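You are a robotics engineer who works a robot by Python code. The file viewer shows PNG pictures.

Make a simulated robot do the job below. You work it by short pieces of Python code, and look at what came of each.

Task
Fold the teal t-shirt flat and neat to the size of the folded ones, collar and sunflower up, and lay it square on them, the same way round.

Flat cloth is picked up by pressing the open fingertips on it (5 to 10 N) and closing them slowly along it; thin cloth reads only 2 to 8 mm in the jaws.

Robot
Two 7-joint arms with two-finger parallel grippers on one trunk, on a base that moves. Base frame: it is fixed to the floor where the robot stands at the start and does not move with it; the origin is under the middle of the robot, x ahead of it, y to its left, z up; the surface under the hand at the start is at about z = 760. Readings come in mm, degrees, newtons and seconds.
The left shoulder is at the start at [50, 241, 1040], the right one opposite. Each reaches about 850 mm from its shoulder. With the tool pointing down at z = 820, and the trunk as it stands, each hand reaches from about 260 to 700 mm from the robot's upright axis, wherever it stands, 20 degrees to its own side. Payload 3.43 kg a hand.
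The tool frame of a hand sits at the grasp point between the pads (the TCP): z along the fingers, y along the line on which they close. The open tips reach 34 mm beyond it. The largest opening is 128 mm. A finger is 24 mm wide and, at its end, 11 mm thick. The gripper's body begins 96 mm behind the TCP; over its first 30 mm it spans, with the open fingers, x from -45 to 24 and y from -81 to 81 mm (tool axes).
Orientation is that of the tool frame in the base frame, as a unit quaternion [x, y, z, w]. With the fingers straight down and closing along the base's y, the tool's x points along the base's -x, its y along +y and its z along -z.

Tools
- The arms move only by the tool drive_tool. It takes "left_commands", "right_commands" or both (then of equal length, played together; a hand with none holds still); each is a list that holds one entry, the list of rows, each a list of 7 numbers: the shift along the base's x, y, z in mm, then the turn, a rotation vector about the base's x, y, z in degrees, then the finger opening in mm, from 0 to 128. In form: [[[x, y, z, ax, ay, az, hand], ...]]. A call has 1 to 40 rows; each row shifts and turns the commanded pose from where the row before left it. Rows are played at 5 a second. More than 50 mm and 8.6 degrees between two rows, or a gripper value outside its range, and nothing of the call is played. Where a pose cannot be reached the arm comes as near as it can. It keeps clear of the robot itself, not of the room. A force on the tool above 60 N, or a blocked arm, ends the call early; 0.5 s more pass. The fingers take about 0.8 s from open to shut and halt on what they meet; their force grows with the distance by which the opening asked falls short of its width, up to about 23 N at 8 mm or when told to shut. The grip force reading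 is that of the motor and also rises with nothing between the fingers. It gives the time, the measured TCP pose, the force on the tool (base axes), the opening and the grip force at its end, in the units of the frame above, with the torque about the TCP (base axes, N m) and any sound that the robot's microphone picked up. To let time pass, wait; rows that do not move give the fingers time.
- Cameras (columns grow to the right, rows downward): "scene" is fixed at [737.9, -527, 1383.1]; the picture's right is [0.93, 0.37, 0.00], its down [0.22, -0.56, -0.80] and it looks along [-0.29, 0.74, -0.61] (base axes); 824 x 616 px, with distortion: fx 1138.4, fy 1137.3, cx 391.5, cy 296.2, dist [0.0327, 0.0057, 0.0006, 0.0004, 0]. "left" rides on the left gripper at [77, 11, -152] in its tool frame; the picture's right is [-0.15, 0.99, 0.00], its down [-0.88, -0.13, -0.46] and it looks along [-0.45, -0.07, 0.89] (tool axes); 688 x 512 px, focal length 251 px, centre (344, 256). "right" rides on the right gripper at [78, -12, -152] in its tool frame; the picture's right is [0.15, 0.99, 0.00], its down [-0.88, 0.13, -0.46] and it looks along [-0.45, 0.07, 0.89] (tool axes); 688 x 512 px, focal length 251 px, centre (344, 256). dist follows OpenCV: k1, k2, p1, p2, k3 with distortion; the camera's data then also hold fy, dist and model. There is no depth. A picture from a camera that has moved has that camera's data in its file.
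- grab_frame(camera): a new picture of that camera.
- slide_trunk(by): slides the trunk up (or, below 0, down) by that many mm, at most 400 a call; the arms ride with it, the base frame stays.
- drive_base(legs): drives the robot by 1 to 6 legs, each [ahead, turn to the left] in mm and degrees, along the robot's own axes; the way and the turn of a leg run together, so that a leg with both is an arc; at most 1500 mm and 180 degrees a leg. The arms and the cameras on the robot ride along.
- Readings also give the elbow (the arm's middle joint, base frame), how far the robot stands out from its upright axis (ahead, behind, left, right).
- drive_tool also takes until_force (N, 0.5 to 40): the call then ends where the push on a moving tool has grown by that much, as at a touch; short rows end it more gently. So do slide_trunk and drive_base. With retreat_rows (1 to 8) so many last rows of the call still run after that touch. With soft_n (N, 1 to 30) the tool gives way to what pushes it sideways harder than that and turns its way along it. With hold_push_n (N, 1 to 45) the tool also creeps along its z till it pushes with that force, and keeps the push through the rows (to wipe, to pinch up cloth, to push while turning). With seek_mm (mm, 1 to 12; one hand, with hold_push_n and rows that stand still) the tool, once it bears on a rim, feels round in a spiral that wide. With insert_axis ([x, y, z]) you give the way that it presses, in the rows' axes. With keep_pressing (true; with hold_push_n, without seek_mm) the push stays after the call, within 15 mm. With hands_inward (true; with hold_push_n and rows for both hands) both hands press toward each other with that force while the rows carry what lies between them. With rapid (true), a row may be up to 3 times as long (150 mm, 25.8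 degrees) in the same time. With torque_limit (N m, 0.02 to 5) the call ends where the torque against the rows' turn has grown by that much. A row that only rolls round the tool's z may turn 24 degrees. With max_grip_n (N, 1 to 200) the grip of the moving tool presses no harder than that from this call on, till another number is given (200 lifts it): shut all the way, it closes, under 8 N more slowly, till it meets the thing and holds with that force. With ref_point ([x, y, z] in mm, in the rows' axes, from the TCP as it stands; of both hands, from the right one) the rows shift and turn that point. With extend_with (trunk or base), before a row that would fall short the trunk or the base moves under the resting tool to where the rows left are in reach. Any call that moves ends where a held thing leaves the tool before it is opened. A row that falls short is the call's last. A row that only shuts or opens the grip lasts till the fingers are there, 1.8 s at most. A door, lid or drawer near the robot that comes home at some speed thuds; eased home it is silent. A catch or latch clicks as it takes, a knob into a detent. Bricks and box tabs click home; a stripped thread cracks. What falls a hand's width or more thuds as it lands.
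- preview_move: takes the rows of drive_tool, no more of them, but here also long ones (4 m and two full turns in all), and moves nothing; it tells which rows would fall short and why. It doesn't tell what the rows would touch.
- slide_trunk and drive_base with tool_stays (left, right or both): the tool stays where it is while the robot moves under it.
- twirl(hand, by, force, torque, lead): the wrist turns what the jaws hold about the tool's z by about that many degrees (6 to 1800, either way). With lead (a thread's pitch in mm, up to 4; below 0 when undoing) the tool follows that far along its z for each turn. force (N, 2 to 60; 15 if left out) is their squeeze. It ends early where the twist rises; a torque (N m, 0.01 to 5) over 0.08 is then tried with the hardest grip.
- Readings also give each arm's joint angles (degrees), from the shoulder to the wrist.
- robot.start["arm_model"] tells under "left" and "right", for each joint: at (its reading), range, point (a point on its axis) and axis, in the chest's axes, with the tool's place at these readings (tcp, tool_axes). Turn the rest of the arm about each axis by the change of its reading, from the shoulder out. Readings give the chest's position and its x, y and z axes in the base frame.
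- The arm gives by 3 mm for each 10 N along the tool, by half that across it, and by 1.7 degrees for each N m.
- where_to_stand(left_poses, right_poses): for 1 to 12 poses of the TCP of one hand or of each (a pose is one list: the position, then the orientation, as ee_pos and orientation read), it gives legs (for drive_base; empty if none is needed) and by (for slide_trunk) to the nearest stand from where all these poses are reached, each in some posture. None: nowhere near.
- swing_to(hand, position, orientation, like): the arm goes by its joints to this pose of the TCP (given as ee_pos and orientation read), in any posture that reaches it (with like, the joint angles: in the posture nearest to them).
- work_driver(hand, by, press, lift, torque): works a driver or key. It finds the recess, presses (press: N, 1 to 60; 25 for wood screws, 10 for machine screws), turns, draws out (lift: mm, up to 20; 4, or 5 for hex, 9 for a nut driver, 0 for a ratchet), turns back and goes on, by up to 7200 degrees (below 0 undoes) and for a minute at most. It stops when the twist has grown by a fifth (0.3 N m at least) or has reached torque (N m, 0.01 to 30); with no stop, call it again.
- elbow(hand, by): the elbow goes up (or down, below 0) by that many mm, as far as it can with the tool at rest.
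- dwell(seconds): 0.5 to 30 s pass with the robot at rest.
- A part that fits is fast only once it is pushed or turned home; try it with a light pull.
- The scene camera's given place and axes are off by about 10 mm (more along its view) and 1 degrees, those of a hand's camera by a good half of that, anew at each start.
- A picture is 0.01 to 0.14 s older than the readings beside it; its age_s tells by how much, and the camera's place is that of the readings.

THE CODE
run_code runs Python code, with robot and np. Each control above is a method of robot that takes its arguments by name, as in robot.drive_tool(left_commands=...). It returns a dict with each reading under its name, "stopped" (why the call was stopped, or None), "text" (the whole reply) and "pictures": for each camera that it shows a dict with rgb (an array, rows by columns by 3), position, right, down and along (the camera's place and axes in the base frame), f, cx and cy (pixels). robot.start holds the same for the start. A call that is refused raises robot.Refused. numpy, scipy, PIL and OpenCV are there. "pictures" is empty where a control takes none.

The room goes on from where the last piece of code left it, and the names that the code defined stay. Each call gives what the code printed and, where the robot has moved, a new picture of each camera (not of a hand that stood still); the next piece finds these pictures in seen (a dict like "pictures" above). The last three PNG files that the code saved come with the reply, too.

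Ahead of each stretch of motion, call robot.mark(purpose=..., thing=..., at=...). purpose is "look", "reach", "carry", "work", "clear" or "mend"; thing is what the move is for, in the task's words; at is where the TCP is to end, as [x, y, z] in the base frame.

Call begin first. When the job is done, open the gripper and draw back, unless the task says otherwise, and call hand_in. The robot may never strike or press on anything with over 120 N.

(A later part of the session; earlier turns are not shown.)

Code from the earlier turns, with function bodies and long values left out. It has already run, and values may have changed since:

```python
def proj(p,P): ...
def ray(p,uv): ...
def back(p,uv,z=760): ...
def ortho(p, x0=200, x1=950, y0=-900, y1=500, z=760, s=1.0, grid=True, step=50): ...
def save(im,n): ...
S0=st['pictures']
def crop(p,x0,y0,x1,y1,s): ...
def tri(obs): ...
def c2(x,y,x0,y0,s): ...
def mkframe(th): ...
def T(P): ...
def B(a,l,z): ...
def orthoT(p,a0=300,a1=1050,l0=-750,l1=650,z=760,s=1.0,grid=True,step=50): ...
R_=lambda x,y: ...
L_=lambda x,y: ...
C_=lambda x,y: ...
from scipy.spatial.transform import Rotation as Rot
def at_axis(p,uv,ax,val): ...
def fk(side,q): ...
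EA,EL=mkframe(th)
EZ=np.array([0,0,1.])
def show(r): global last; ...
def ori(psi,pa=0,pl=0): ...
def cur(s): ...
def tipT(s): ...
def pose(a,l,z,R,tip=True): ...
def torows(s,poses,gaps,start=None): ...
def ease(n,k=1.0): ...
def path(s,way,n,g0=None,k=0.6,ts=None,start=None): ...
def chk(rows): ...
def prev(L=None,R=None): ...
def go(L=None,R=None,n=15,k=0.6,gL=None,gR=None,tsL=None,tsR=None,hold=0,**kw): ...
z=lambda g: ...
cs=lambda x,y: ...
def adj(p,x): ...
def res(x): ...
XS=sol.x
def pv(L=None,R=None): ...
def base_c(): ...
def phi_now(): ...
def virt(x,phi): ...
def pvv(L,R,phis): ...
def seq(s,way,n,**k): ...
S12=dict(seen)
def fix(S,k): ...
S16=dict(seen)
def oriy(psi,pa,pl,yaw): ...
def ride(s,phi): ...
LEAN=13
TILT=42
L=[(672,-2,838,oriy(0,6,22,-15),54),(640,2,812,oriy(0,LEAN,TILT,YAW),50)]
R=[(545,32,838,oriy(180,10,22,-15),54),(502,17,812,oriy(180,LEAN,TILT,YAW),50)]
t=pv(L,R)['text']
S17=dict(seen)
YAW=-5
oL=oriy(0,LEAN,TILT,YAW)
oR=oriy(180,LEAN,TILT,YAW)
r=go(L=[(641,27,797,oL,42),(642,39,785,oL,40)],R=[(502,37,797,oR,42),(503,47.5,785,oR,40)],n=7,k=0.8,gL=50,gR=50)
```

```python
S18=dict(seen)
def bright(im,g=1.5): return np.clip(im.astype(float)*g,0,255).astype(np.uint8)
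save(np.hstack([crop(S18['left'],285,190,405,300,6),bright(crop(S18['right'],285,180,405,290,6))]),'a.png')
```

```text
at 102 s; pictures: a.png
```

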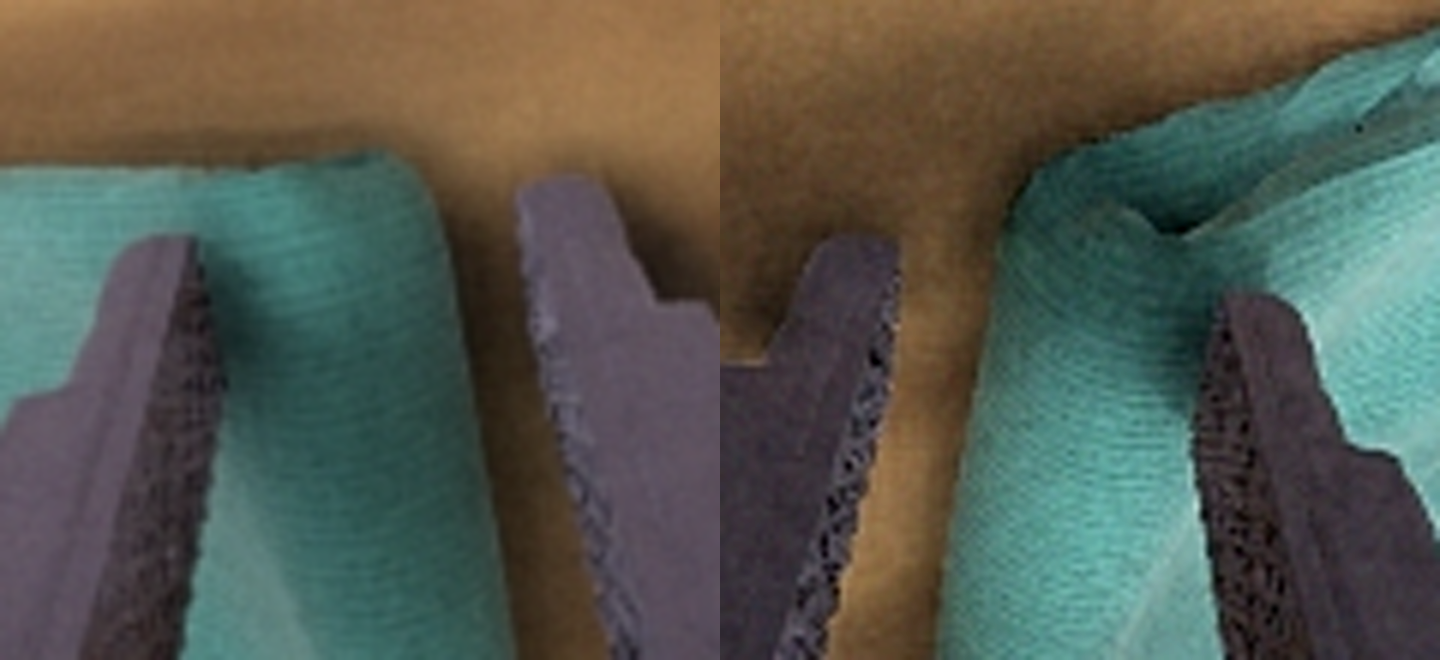

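```python
d=Rot.from_rotvec([0,0,np.radians(YAW)]).apply(B(0,15,-11.2))
gs=[36,31,27,23,19,15,12,9,9,9]
w=np.array([0,0.5,1,1,1,1,1,1,1,0.5]); w=w/w.sum()
rows=[[*map(float,d*wi),0,0,0,g] for wi,g in zip(w,gs)]+[z(0)]
r=robot.drive_tool(left_commands=[rows],right_commands=[rows]); show(r); print(tipT('left'),tipT('right'))
```

```text
stopped: None t 105.3
left T [633.1  32.6 799.2] z [ 0.28  0.64 -0.72] x [ 0.96 -0.24  0.16] F [-2.7 -1.6  3.5] gap 7.2 gf 16.3 q [109.5, 0.8, -124.3, 96.2, 95.3, -97.8, -93.2] elb [ 564.  136. 1132.]
right T [494.8  40.7 798.8] z [ 0.28  0.63 -0.73] x [-0.96  0.24 -0.16] F [-0.4  0.4  1. ] gap 4.0 gf 17.4 q [82.7, 18.2, -99.0, 128.6, -132.7, 52.0, -57.0] elb [ 467. -405.  998.]
chest [ 182.1  -27.9 1038.9] base [166.8, -72.2, -24.5]
[642.65290705  54.16748515 774.74679887] [504.34489716  62.02027429 774.05871026]
at 105 s; pictures: scene, right, left
```

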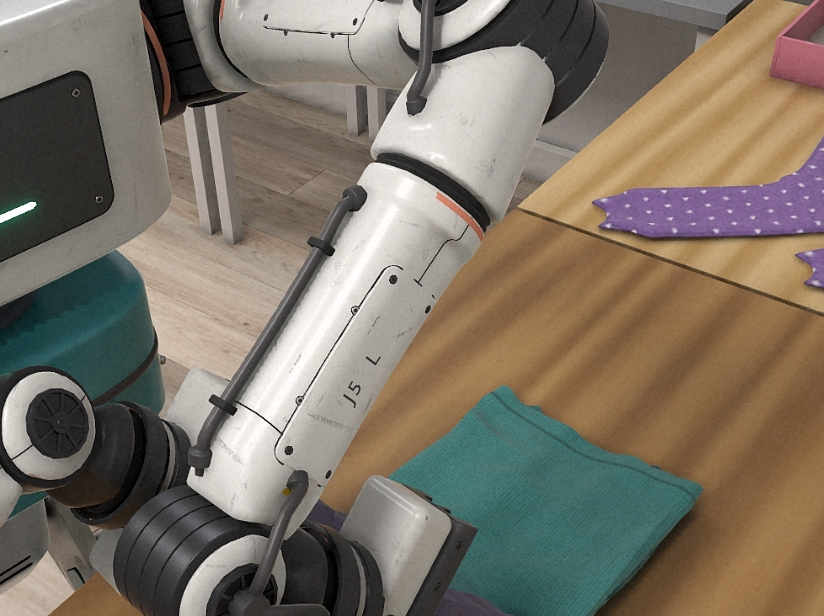

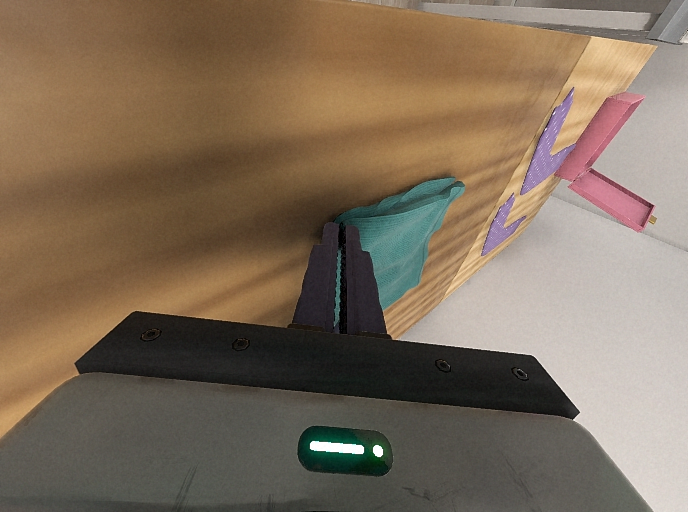

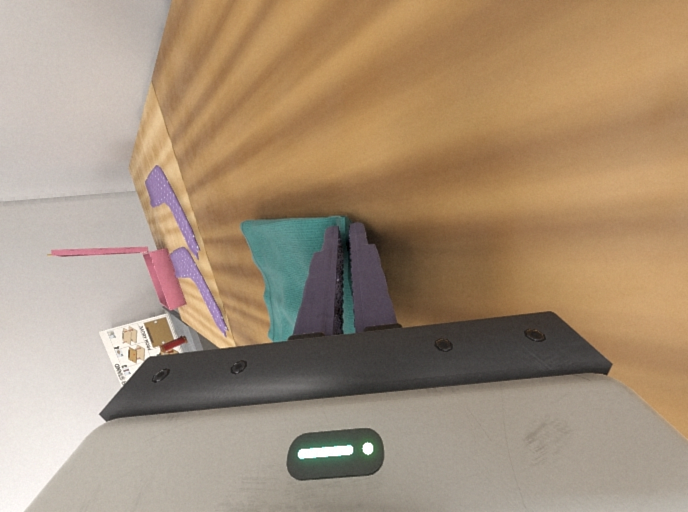

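```python
S19=dict(seen)
save(np.hstack([crop(S19['left'],305,200,385,290,9),bright(crop(S19['right'],310,190,390,280,9),1.8)]),'a.png')
def Wp(l,zz,tilt,yaw,lean,ac):
    hw=139.5/2; c,s=np.cos(np.radians(yaw)),np.sin(np.radians(yaw))
    return (ac+hw*c,l+hw*s,zz,oriy(0,lean,tilt,yaw),0),(ac-hw*c,l-hw*s,zz,oriy(180,lean,tilt,yaw),0)
lift=[Wp(62,800,38,-3.3,13,574),Wp(75,870,22,-3,13,577),Wp(70,960,5,-2,13,585),Wp(35,1045,-8,0,13,600)]
print(pv([w[0] for w in lift],[w[1] for w in lift])['text'])
```

```text
every row is in reach
at 105 s; pictures: scene, a.png
```

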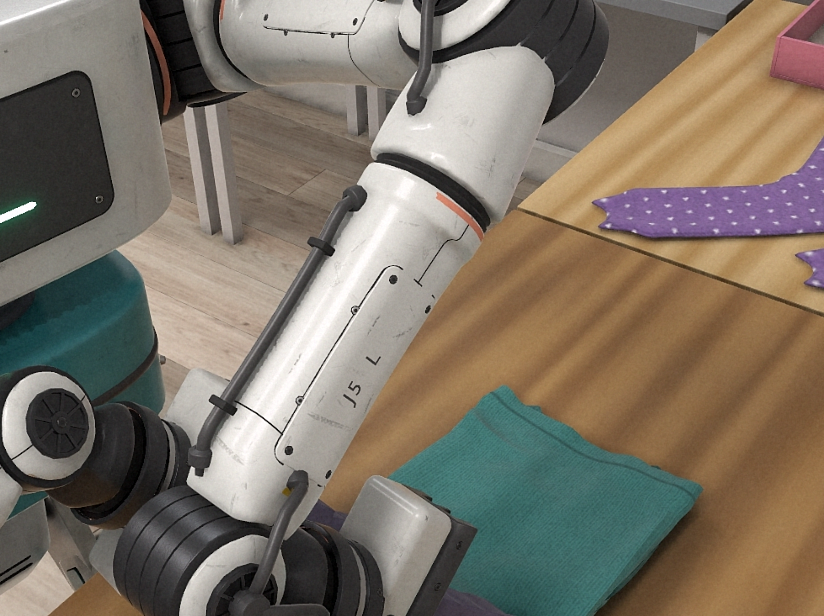

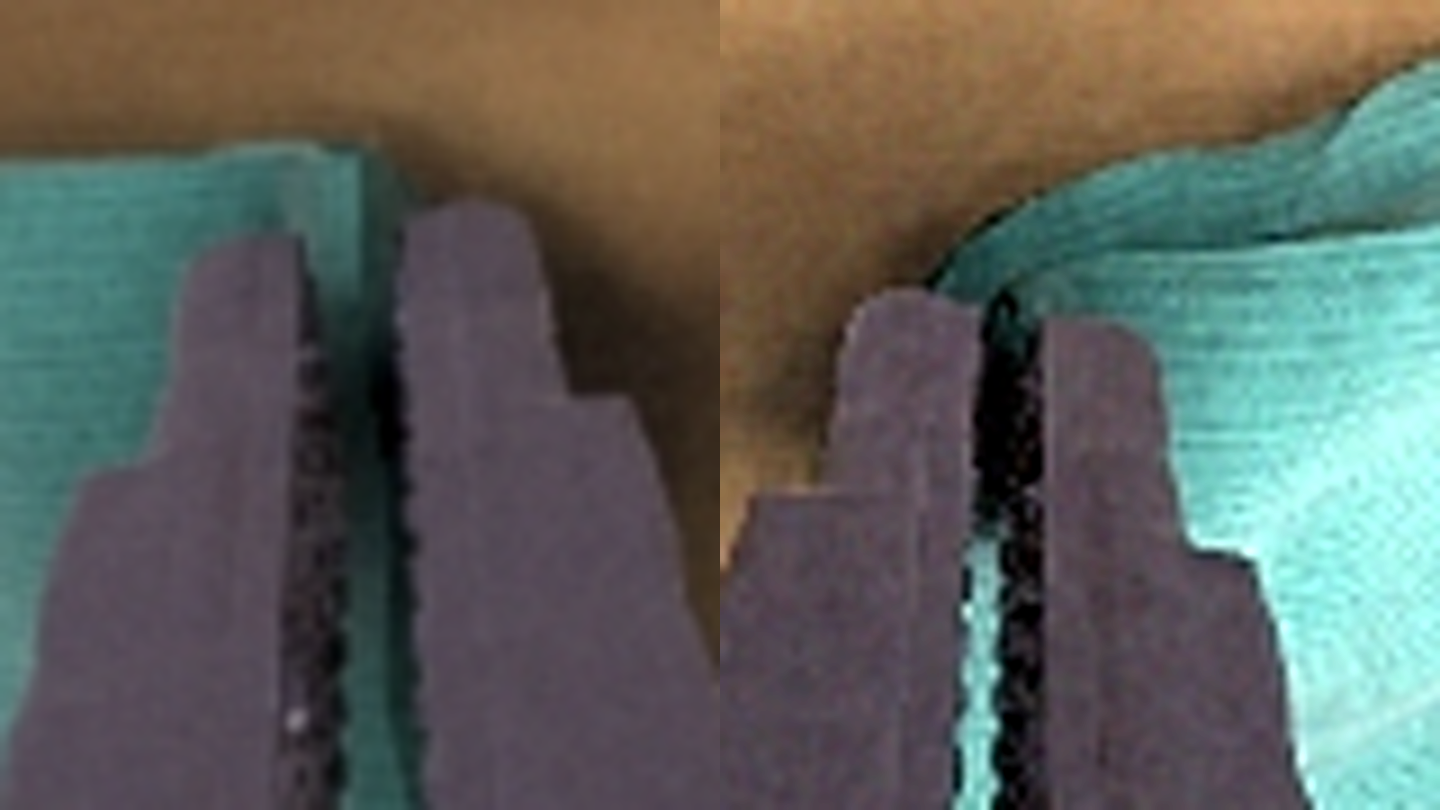

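```python
robot.mark(purpose='carry',thing='folded teal t-shirt',at=B(814,-325,850).tolist())
r=go(L=[w[0] for w in lift[:2]],R=[w[1] for w in lift[:2]],n=9,k=0.8); print(tipT('left'),tipT('right'))
```

```text
left max step (np.float64(17.1), np.float64(3.5))
right max step (np.float64(17.1), np.float64(3.5))
stopped: None t 107.6
left T [638.5  59.6 899.7] z [ 0.24  0.35 -0.91] x [ 0.97 -0.13  0.21] F [-0.7 -1.1  0.2] gap 6.8 gf 15.1 q [122.8, 24.4, -113.3, 109.1, 100.6, -93.2, -98.6] elb [ 539.  265. 1190.]
right T [498.2  67.3 900.5] z [ 0.24  0.36 -0.9 ] x [-0.97  0.13 -0.21] F [-0.2  1.1 -0.6] gap 3.6 gf 16.2 q [105.4, 1.1, -86.6, 113.4, -93.8, 70.1, -68.6] elb [ 485. -314. 1123.]
chest [ 182.2  -27.8 1039.3] base [166.8, -72.2, -24.5]
[646.69090546  71.32417896 868.85295035] [506.44332476  79.40162218 869.80547106]
at 108 s; pictures: scene, right, left
```

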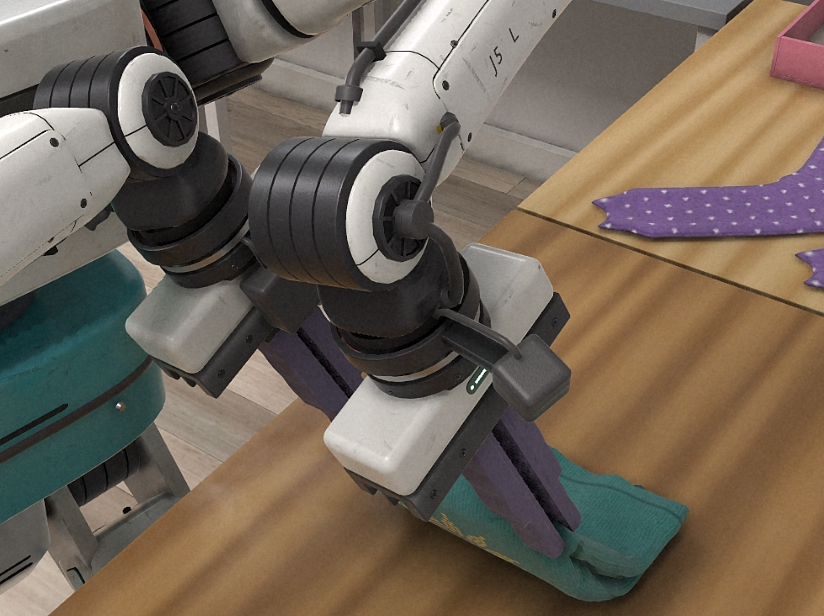

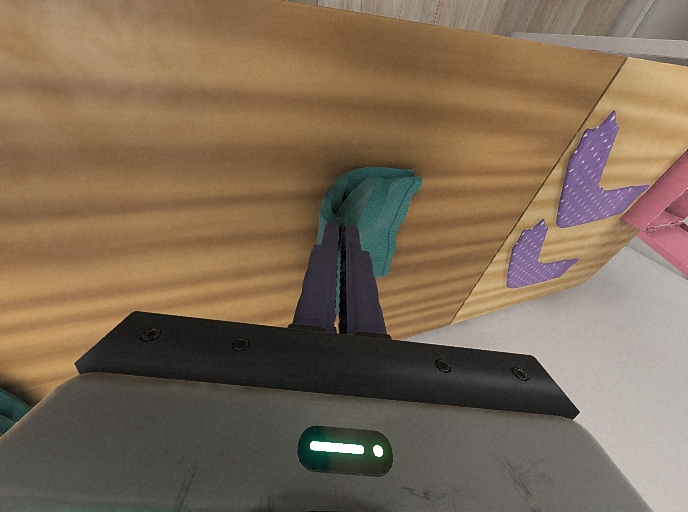

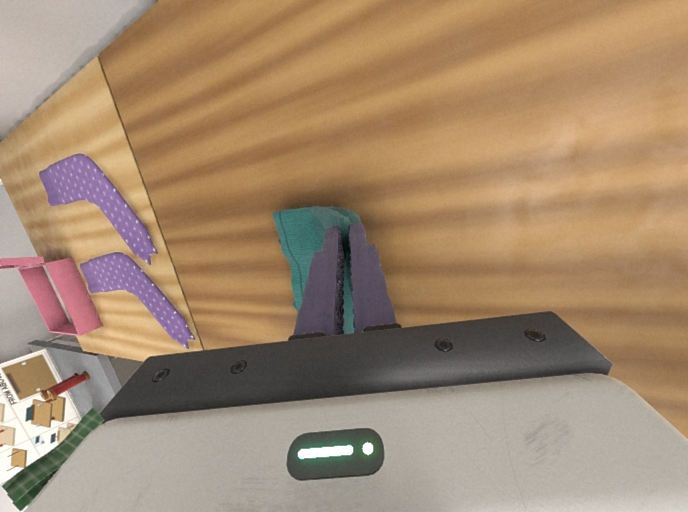

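```python
lift2=[Wp(72,950,7,0,13,590),Wp(45,1015,-6,6,14,610),Wp(5,1042,-16,12,15,630)]
L=[w[0] for w in lift2]; R=[w[1] for w in lift2]
t=pv(L,R)['text']; print(t)
if 'every' in t: r=go(L=L,R=R,n=16,k=0.8); print(tipT('left'),tipT('right'))
```

```text
every row is in reach
left max step (np.float64(18.6), np.float64(3.7))
right max step (np.float64(20.0), np.float64(3.7))
stopped: None t 111.3
left T [ 688.3   26.1 1073.3] z [ 0.31 -0.2  -0.93] x [0.93 0.27 0.25] F [-1.5 -0.6 -1.7] gap 6.5 gf 14.4 q [132.1, 37.8, -99.3, 94.8, 112.2, -85.9, -98.0] elb [ 496.  338. 1209.]
right T [ 552.4   -2.9 1073.2] z [ 0.3  -0.21 -0.93] x [-0.93 -0.27 -0.24] F [-1.   1.2  0.9] gap 3.2 gf 15.4 q [135.3, -9.2, -87.3, 77.1, -65.5, 102.6, -118.0] elb [ 410. -244. 1255.]
chest [ 182.3  -27.9 1039. ] base [166.8, -72.2, -24.5]
[ 698.92033326   19.15301944 1041.7461488 ] [ 562.70386842   -9.96303547 1041.57999592]
at 111 s; pictures: scene, right, left
```

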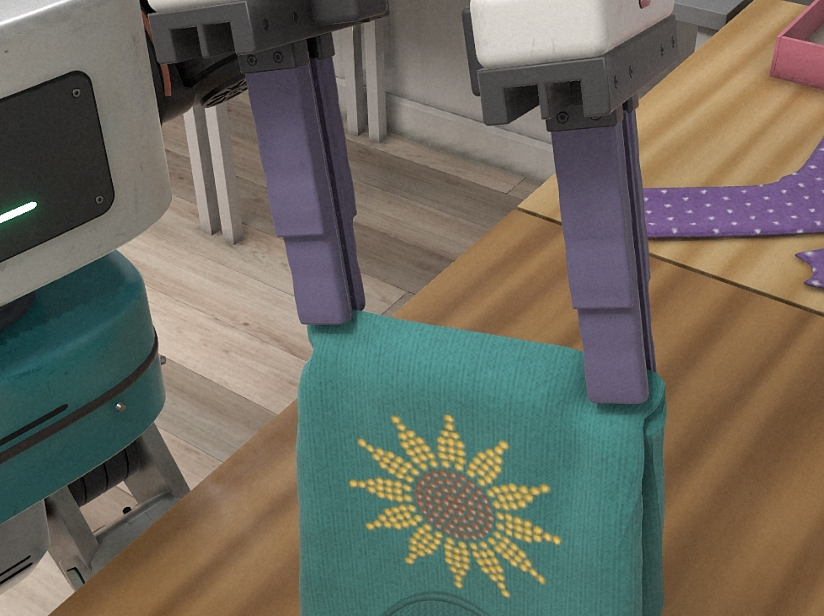

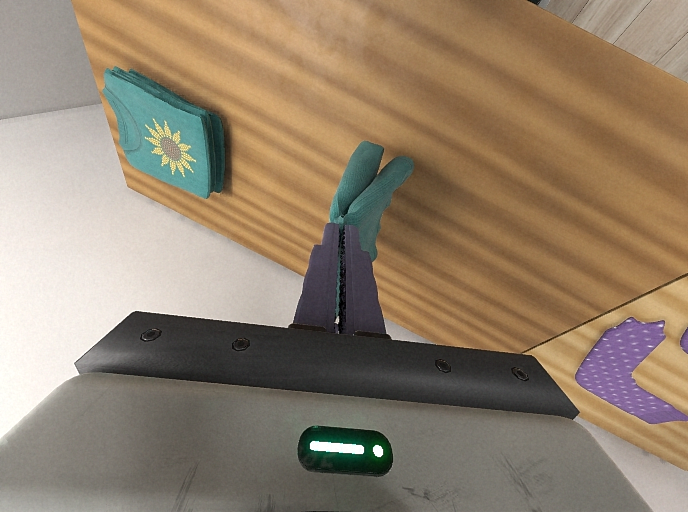

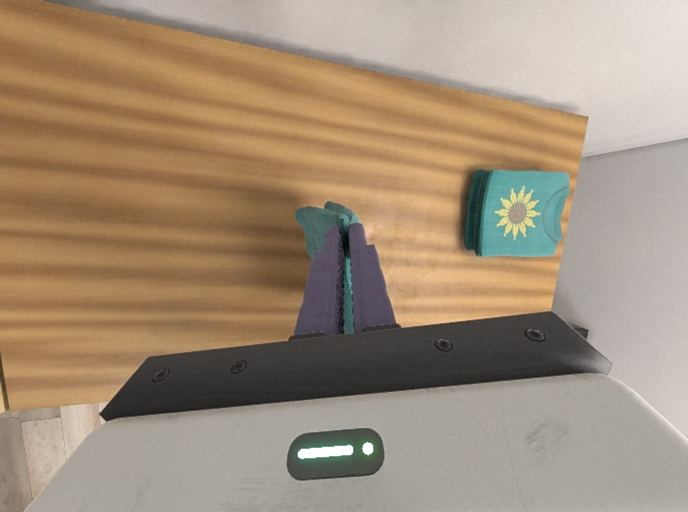

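```python
S20=dict(seen)
save(np.hstack([orthoT(S20[k],620,870,-580,-290,z=808,s=2.4,step=20) for k in ('left','right')]),'a.png')
save(np.hstack([crop(S20['left'],455,155,585,270,5.5),crop(S20['right'],95,60,235,205,115*5.5/145)[:632]])[:632] if False else crop(S20['left'],455,155,585,270,8),'b.png')
save(crop(S20['right'],95,55,235,205,7),'c.png')
```

```text
at 111 s; pictures: a.png, b.png, c.png
```

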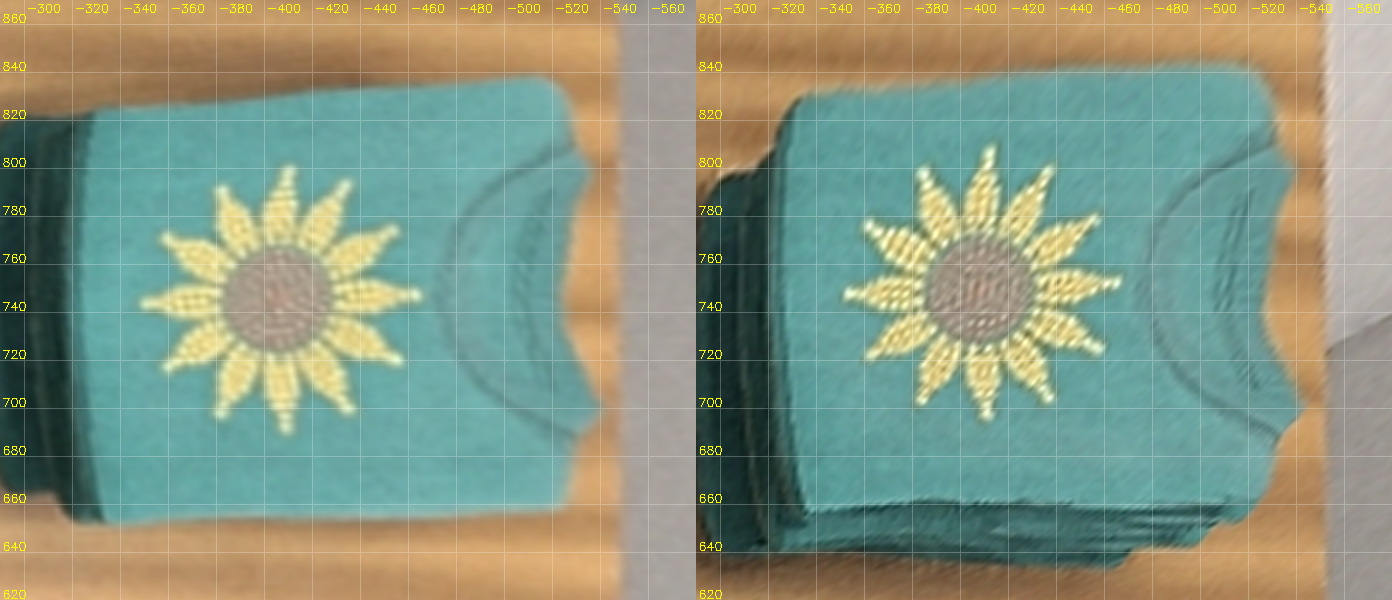

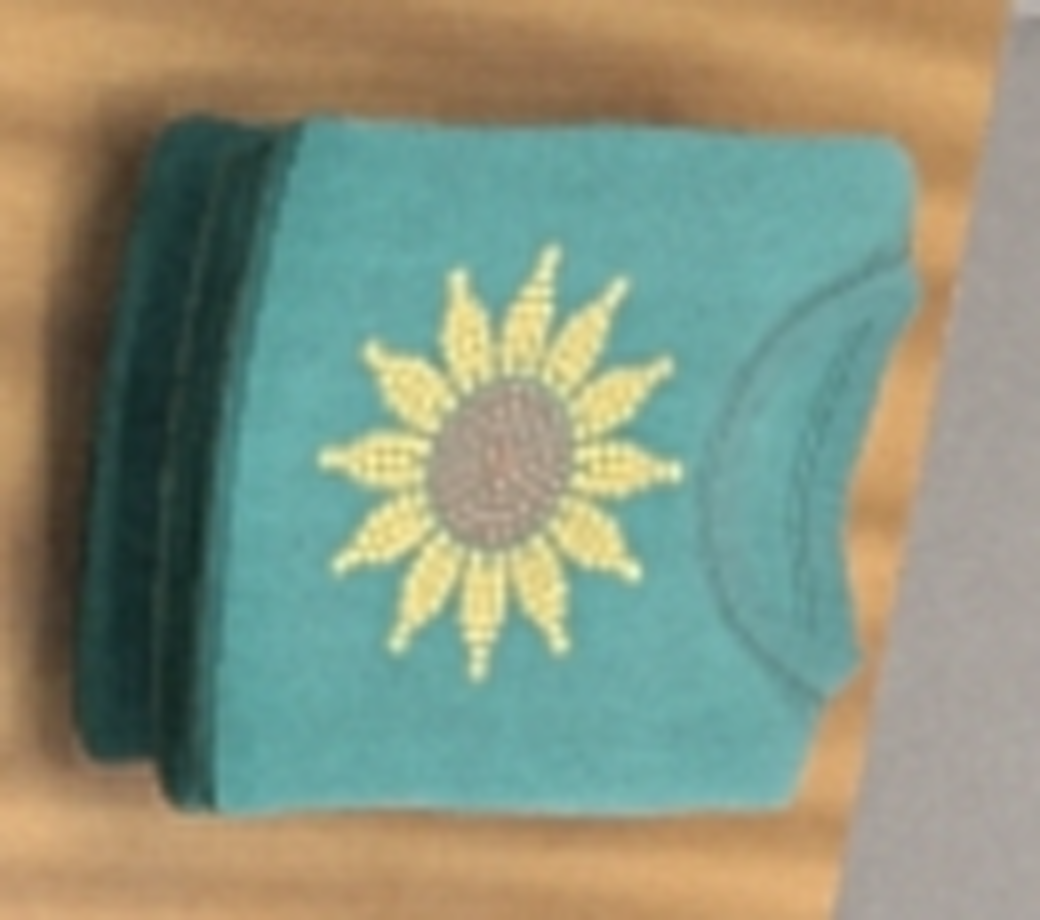

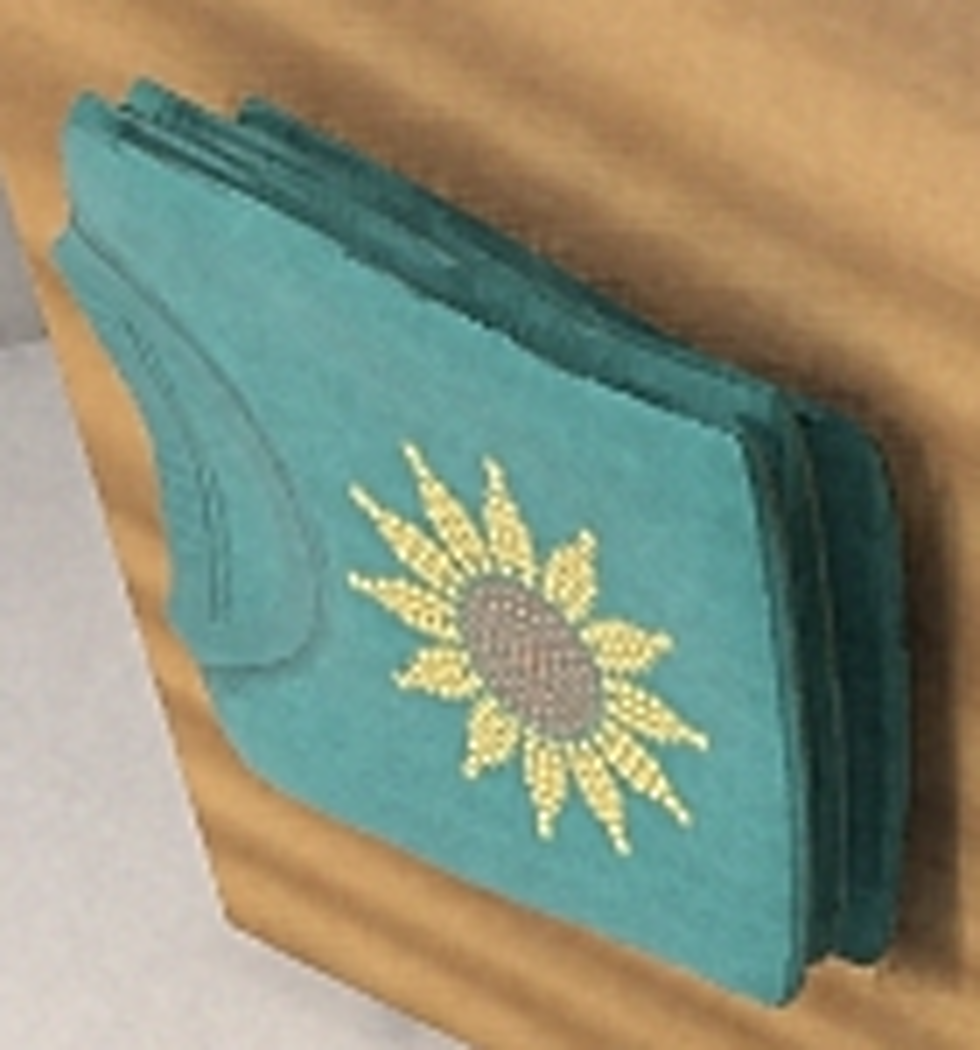

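```python
l20=lambda x,y:(S20['left'],c2(x,y,455,155,8)); r20=lambda x,y:(S20['right'],c2(x,y,95,55,7)); r0=lambda x,y:(S0['right'],c2(x,y,0,160,6)); l0=lambda x,y:(S0['left'],c2(x,y,0,310,8))
for n,o in [('flower',[l20(500,463),r20(530,657),r0(628,633),l0(85,622),(S12['left'],(671,72))][:4]),
            ('petal fold side',[l20(325,459),r20(703,743),r0(818,688)]),('petal collar side',[l20(677,470),r20(354,579),r0(422,578)]),
            ('collar near',[l20(860,660),r20(52,257),r0(97,322)]),('collar far',[l20(920,298),r20(168,615),r0(161,612)]),
            ('corner near',[l20(218,806),r20(735,433),r0(892,460),l0(195,395)]),('shoulder near',[l20(790,803),r20(66,130),r0(152,235)])]:
    X,e=tri(o); print(n,T(X).round(),np.round(np.abs(e).max(),1))
# hanging bundle in the scene picture, against the fingertips
sc=adj(S20['scene'],XS); Pl=B(*tipT('left')); Pr=B(*tipT('right')); u=(Pl-Pr)/np.linalg.norm(Pl-Pr); nrm=np.cross(u,EZ); M=(Pl+Pr)/2
print('tips px',proj(sc,Pl).round(),proj(sc,Pr).round())
def onplane(uv,off):
    rr=ray(sc,uv); o=np.array(sc['position']); X=o+rr*((M+nrm*off-o)@nrm)/(rr@nrm); return np.round([(X-M)@u,X[2]-M[2]])
for n,uv,off in [('tipR',(327,323),10),('tipL',(618,402),10),('flower',(455,503),18),('near edge',(299,450),15),('far edge',(641,520),15),('near edge low',(302,600),15),('far edge low',(630,600),15),('collar seam',(440,592),18),('crest',(470,330),0)]:
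    print(n,onplane(uv,off))
```

```text
flower [ 746. -401.  811.] 3.3
petal fold side [ 743. -348.  812.] 0.7
petal collar side [ 747. -459.  812.] 0.5
collar near [ 700. -544.  805.] 1.0
collar far [ 799. -542.  804.] 0.7
corner near [ 654. -331.  811.] 2.4
shoulder near [ 660. -518.  813.] 0.8
tips px [626. 410.] [332. 333.]
tipR [-66.  15.]
tipL [67. 13.]
flower [ -1. -70.]
near edge [-86. -70.]
far edge [ 84. -48.]
near edge low [ -96. -197.]
far edge low [  85. -105.]
collar seam [ -10. -143.]
crest [-1. 23.]
at 111 s; pictures: none, as the robot has not moved
```

```python
def plan(lean,tmax):
    return [Wp(-330,1062,-40,-3,lean,700),Wp(-470,1058,-tmax+6,1.7,lean,746),Wp(-532,1040,-tmax,1.7,lean,749),Wp(-522,1015,-tmax,1.7,lean,748),Wp(-440,935,-58,1.7,lean,746),Wp(-365,862,-50,1.7,lean,744),Wp(-325,829,-45,1.7,lean,742.5),Wp(-305,845,-42,1.7,lean,742),Wp(-305,900,-30,1.7,lean,742)]
for phi in (31,34,37):
  for lean,tmax in ((16,70),(20,64),(20,72)):
    P=plan(lean,tmax)
    print(phi,lean,tmax,pvv([ride('left',phi)]+[w[0] for w in P],[ride('right',phi)]+[w[1] for w in P],phi))
```

```text
31 16 70 every row is in reach
31 20 64 every row is in reach
31 20 72 every row is in reach
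34 16 70 every row is in reach
34 20 64 every row is in reach
34 20 72 every row is in reach
37 16 70 every row is in reach
37 20 64 every row is in reach
37 20 72 every row is in reach
at 112 s; pictures: scene
```

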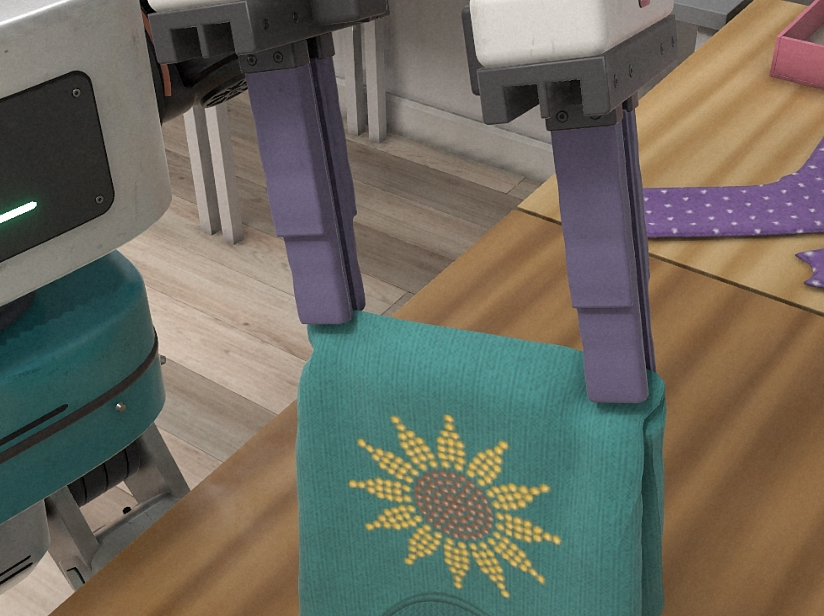

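```python
def Wp(l,zz,tilt,yaw,lean,ac,g=0,sp=138.3):
    hw=sp/2; c,s=np.cos(np.radians(yaw)),np.sin(np.radians(yaw))
    return (ac+hw*c,l+hw*s,zz,oriy(0,lean,tilt,yaw),g),(ac-hw*c,l-hw*s,zz,oriy(180,lean,tilt,yaw),g)
r=robot.drive_base(legs=[[0,-24]]); show(r); print(phi_now())
P=[Wp(-320,1064,-38,-4,16,695),Wp(-460,1062,-58,1.7,17,744),Wp(-530,1052,-66,1.7,17,749)]
L=[w[0] for w in P]; R=[w[1] for w in P]
t=pv(L,R)['text']; print(t)
if 'every' in t and r['stopped'] is None and r['right_finger_gap']>1.5:
    ts=[0,.43,.8,1]
    r=go(L=L,R=R,n=22,k=1.0,tsL=ts,tsR=ts,hold=2); print(tipT('left'),tipT('right'))
```

```text
stopped: None t 113.7
left T [ 667.1 -182.8 1073.1] z [ 0.2  -0.31 -0.93] x [ 0.96 -0.13  0.25] F [-0.8 -0.2 -0.3] gap 6.1 gf 14.2 q [132.1, 37.9, -99.3, 94.8, 112.1, -86.0, -98.0] elb [ 617.  180. 1209.]
right T [ 530.4 -154.2 1072.7] z [ 0.2  -0.31 -0.93] x [-0.96  0.13 -0.25] F [-0.3  0.8  1.2] gap 3.2 gf 15.3 q [135.3, -9.2, -87.2, 77.2, -65.5, 102.5, -117.9] elb [ 303. -318. 1255.]
chest [ 182.4  -27.7 1039. ] base [169.3, -72.6, -48.7]
34.300000000000004
every row is in reach
left max step (np.float64(26.3), np.float64(4.0))
right max step (np.float64(29.3), np.float64(4.0))
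stopped: None t 118.9
left T [ 806.9 -499.5 1065.5] z [ 0.32 -0.86 -0.39] x [0.95 0.29 0.12] F [-0.5  0.7  2.3] gap 5.4 gf 23.0 q [103.2, 4.1, -92.9, 39.2, 99.8, -32.0, -97.6] elb [ 610.  -25. 1108.]
right T [ 669.1 -503.6 1065.2] z [ 0.32 -0.86 -0.39] x [-0.95 -0.29 -0.12] F [-0.5  2.6  2.9] gap 2.9 gf 14.9 q [127.1, -1.0, -125.6, 70.4, -109.6, 83.0, -159.9] elb [ 310. -381. 1215.]
chest [ 182.3  -27.9 1038.1] base [169.3, -72.6, -48.7]
[ 817.71955966 -528.88504063 1052.20271351] [ 679.88032169 -533.03536951 1051.9885759 ]
at 119 s; pictures: scene, right, left
```

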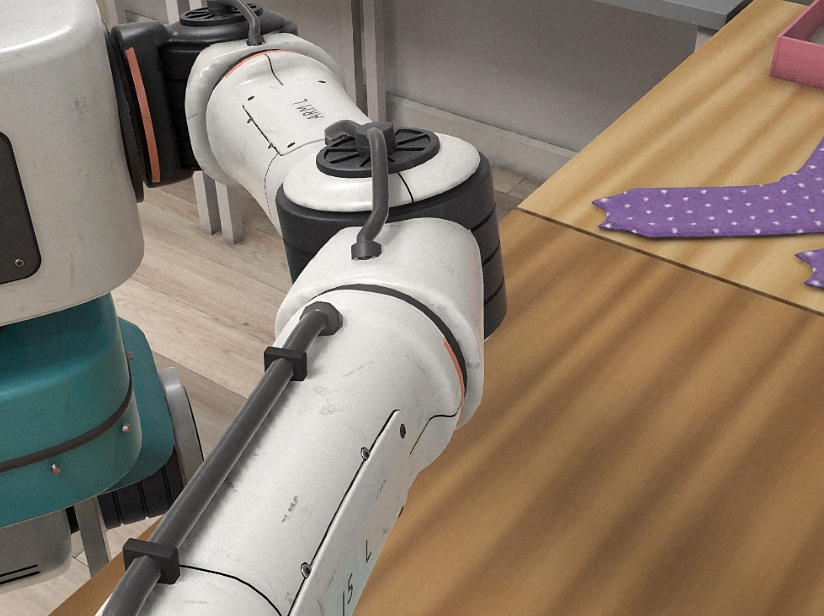

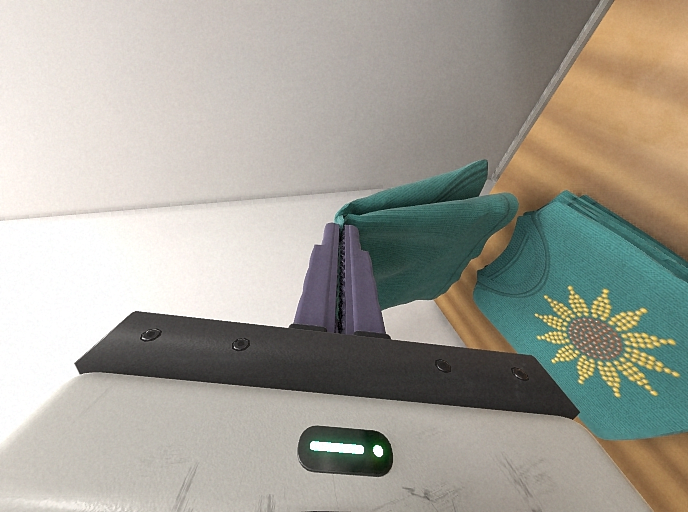

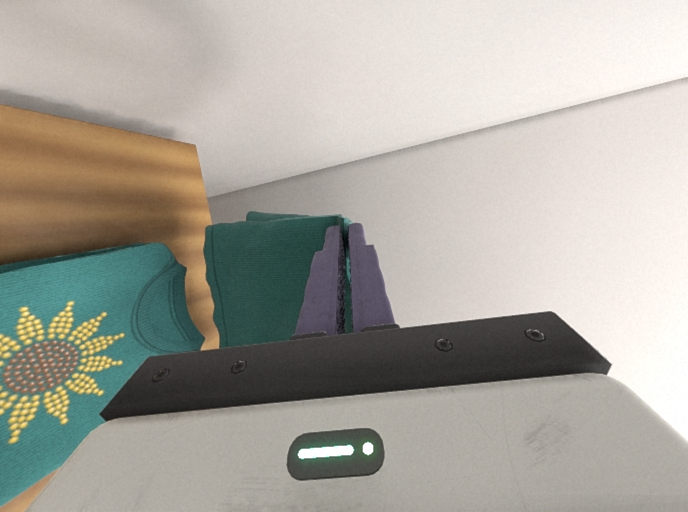

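```python
S21=dict(seen)
def onA(p,uv,a):
    rr=ray(p,uv); o=np.array(p['position']); return T(o+rr*(a-o@EA)/(rr@EA)).round()
print('hem far',tri([(fix(S21,'left'),(206,228)),(fix(S21,'right'),(436,299))])[0].round(),T(tri([(fix(S21,'left'),(206,228)),(fix(S21,'right'),(436,299))])[0]).round(),tri([(fix(S21,'left'),(206,228)),(fix(S21,'right'),(436,299))])[1])
for n,uv in [('hem near',(514,196)),('shoulder near',(487,160)),('grip',(340,215))]:
    print(n,[onA(fix(S21,'right'),uv,a) for a in (655,665,675)])
for n,uv in [('hem far',(206,228)),('shoulder far',(248,213))]:
    print(n,[onA(fix(S21,'left'),uv,a) for a in (828,835,842)])
save(crop(S21['right'],320,140,600,340,4.5),'a.png')
```

```text
hem far [ 683. -729.  867.] [ 843. -536.  867.] [array([-1.3,  0.3]), array([-0.9, -0.4])]
hem near [array([ 655., -528.,  875.]), array([ 665., -540.,  852.]), array([ 675., -552.,  829.])]
shoulder near [array([ 655., -600.,  840.]), array([ 665., -618.,  813.]), array([ 675., -637.,  787.])]
grip [array([ 655., -531., 1057.]), array([ 665., -543., 1051.]), array([ 675., -555., 1044.])]
hem far [array([ 828., -288., 1238.]), array([ 835., -401., 1070.]), array([ 842., -514.,  902.])]
shoulder far [array([ 828., -313., 1186.]), array([ 835., -380., 1113.]), array([ 842., -446., 1039.])]
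at 119 s; pictures: a.png
```

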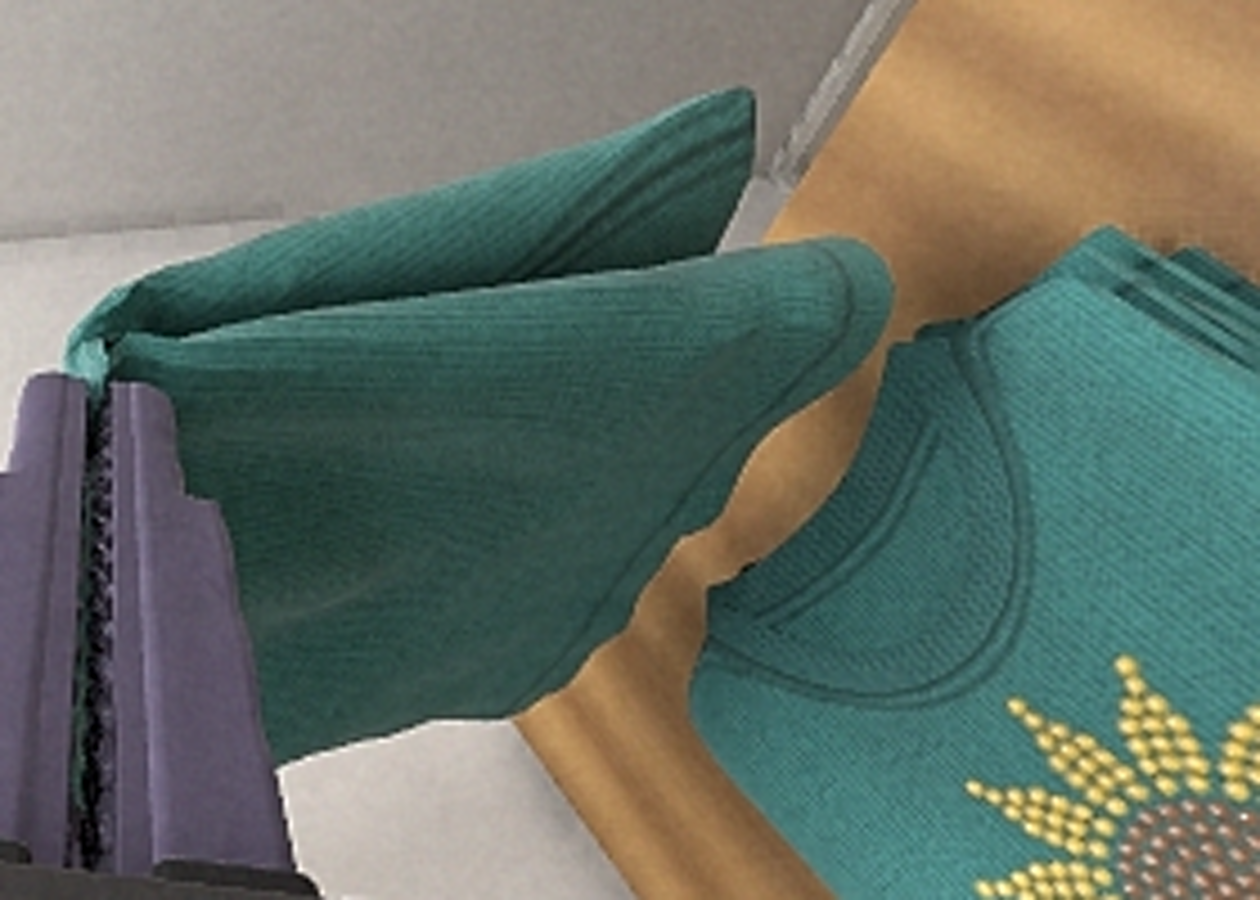

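```python
P=[Wp(-521,1026,-66,1.7,17,747.5),Wp(-503,1000,-65,1.7,17,746.5),Wp(-468,972,-63,1.7,17,745.5),Wp(-404,920,-59,1.7,17,743.5),Wp(-353,867,-55,1.7,17,742),Wp(-326,832,-52,1.7,17,741)]
L=[w[0] for w in P]; R=[w[1] for w in P]
E=[Wp(-300,850,-50,1.7,17,738,40),Wp(-300,900,-35,1.7,17,738,40)]
t=pv(L+[w[0] for w in E],R+[w[1] for w in E])['text']; print(t)
if 'every' in t:
    r=go(L=L,R=R,n=24,k=0.6); print(tipT('left'),tipT('right'))
```

```text
every row is in reach
left max step (np.float64(16.6), np.float64(0.9))
right max step (np.float64(16.6), np.float64(0.9))
stopped: None t 126.6
left T [ 799.7 -298.9  854.4] z [ 0.31 -0.75 -0.58] x [0.95 0.26 0.18] F [ 0.6 -3.6  3.7] gap 5.8 gf 22.6 q [101.5, 40.2, -115.2, 91.4, 65.0, -22.0, -62.1] elb [ 666.  160. 1080.]
right T [ 660.7 -302.5  852.3] z [ 0.31 -0.75 -0.58] x [-0.95 -0.26 -0.17] F [-0.3  0.3  4.1] gap 2.9 gf 15.2 q [102.2, -17.4, -113.5, 71.6, -116.4, 96.7, -135.3] elb [ 386. -324. 1092.]
chest [ 182.   -27.8 1038.5] base [169.3, -72.7, -48.7]
[ 810.35599624 -324.48861265  834.70082116] [ 671.28047686 -327.99663025  832.46199786]
at 127 s; pictures: scene, right, left
```

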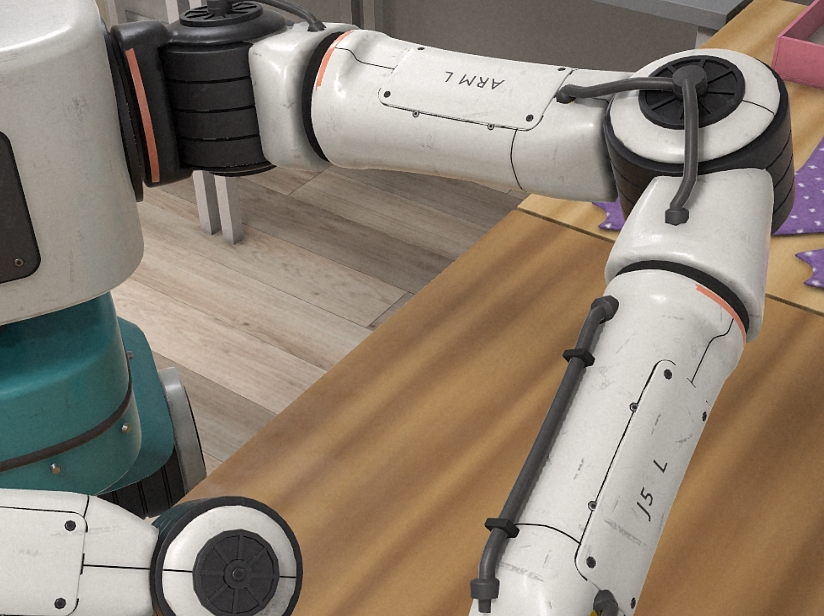

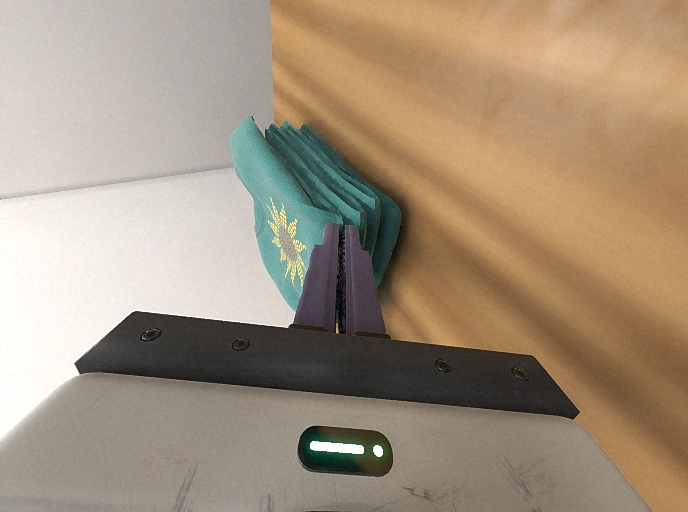

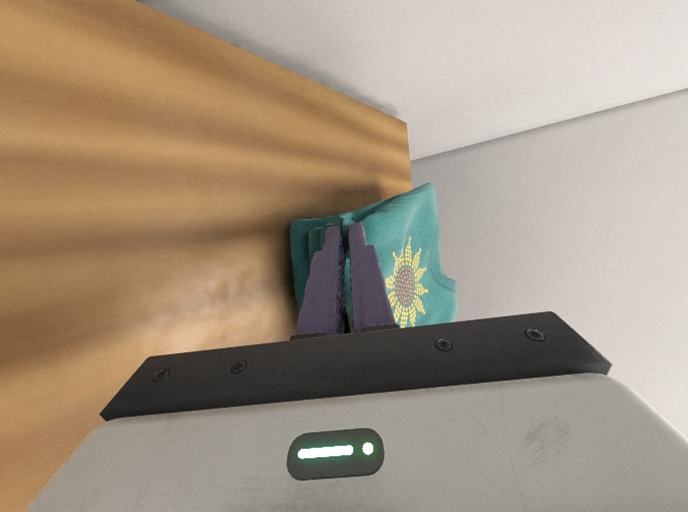

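```python
S22=dict(seen)
save(crop(S22['right'],215,105,415,325,5.5),'a.png')
save(crop(S22['left'],280,170,470,335,6.5),'b.png')
```

```text
at 127 s; pictures: a.png, b.png
```

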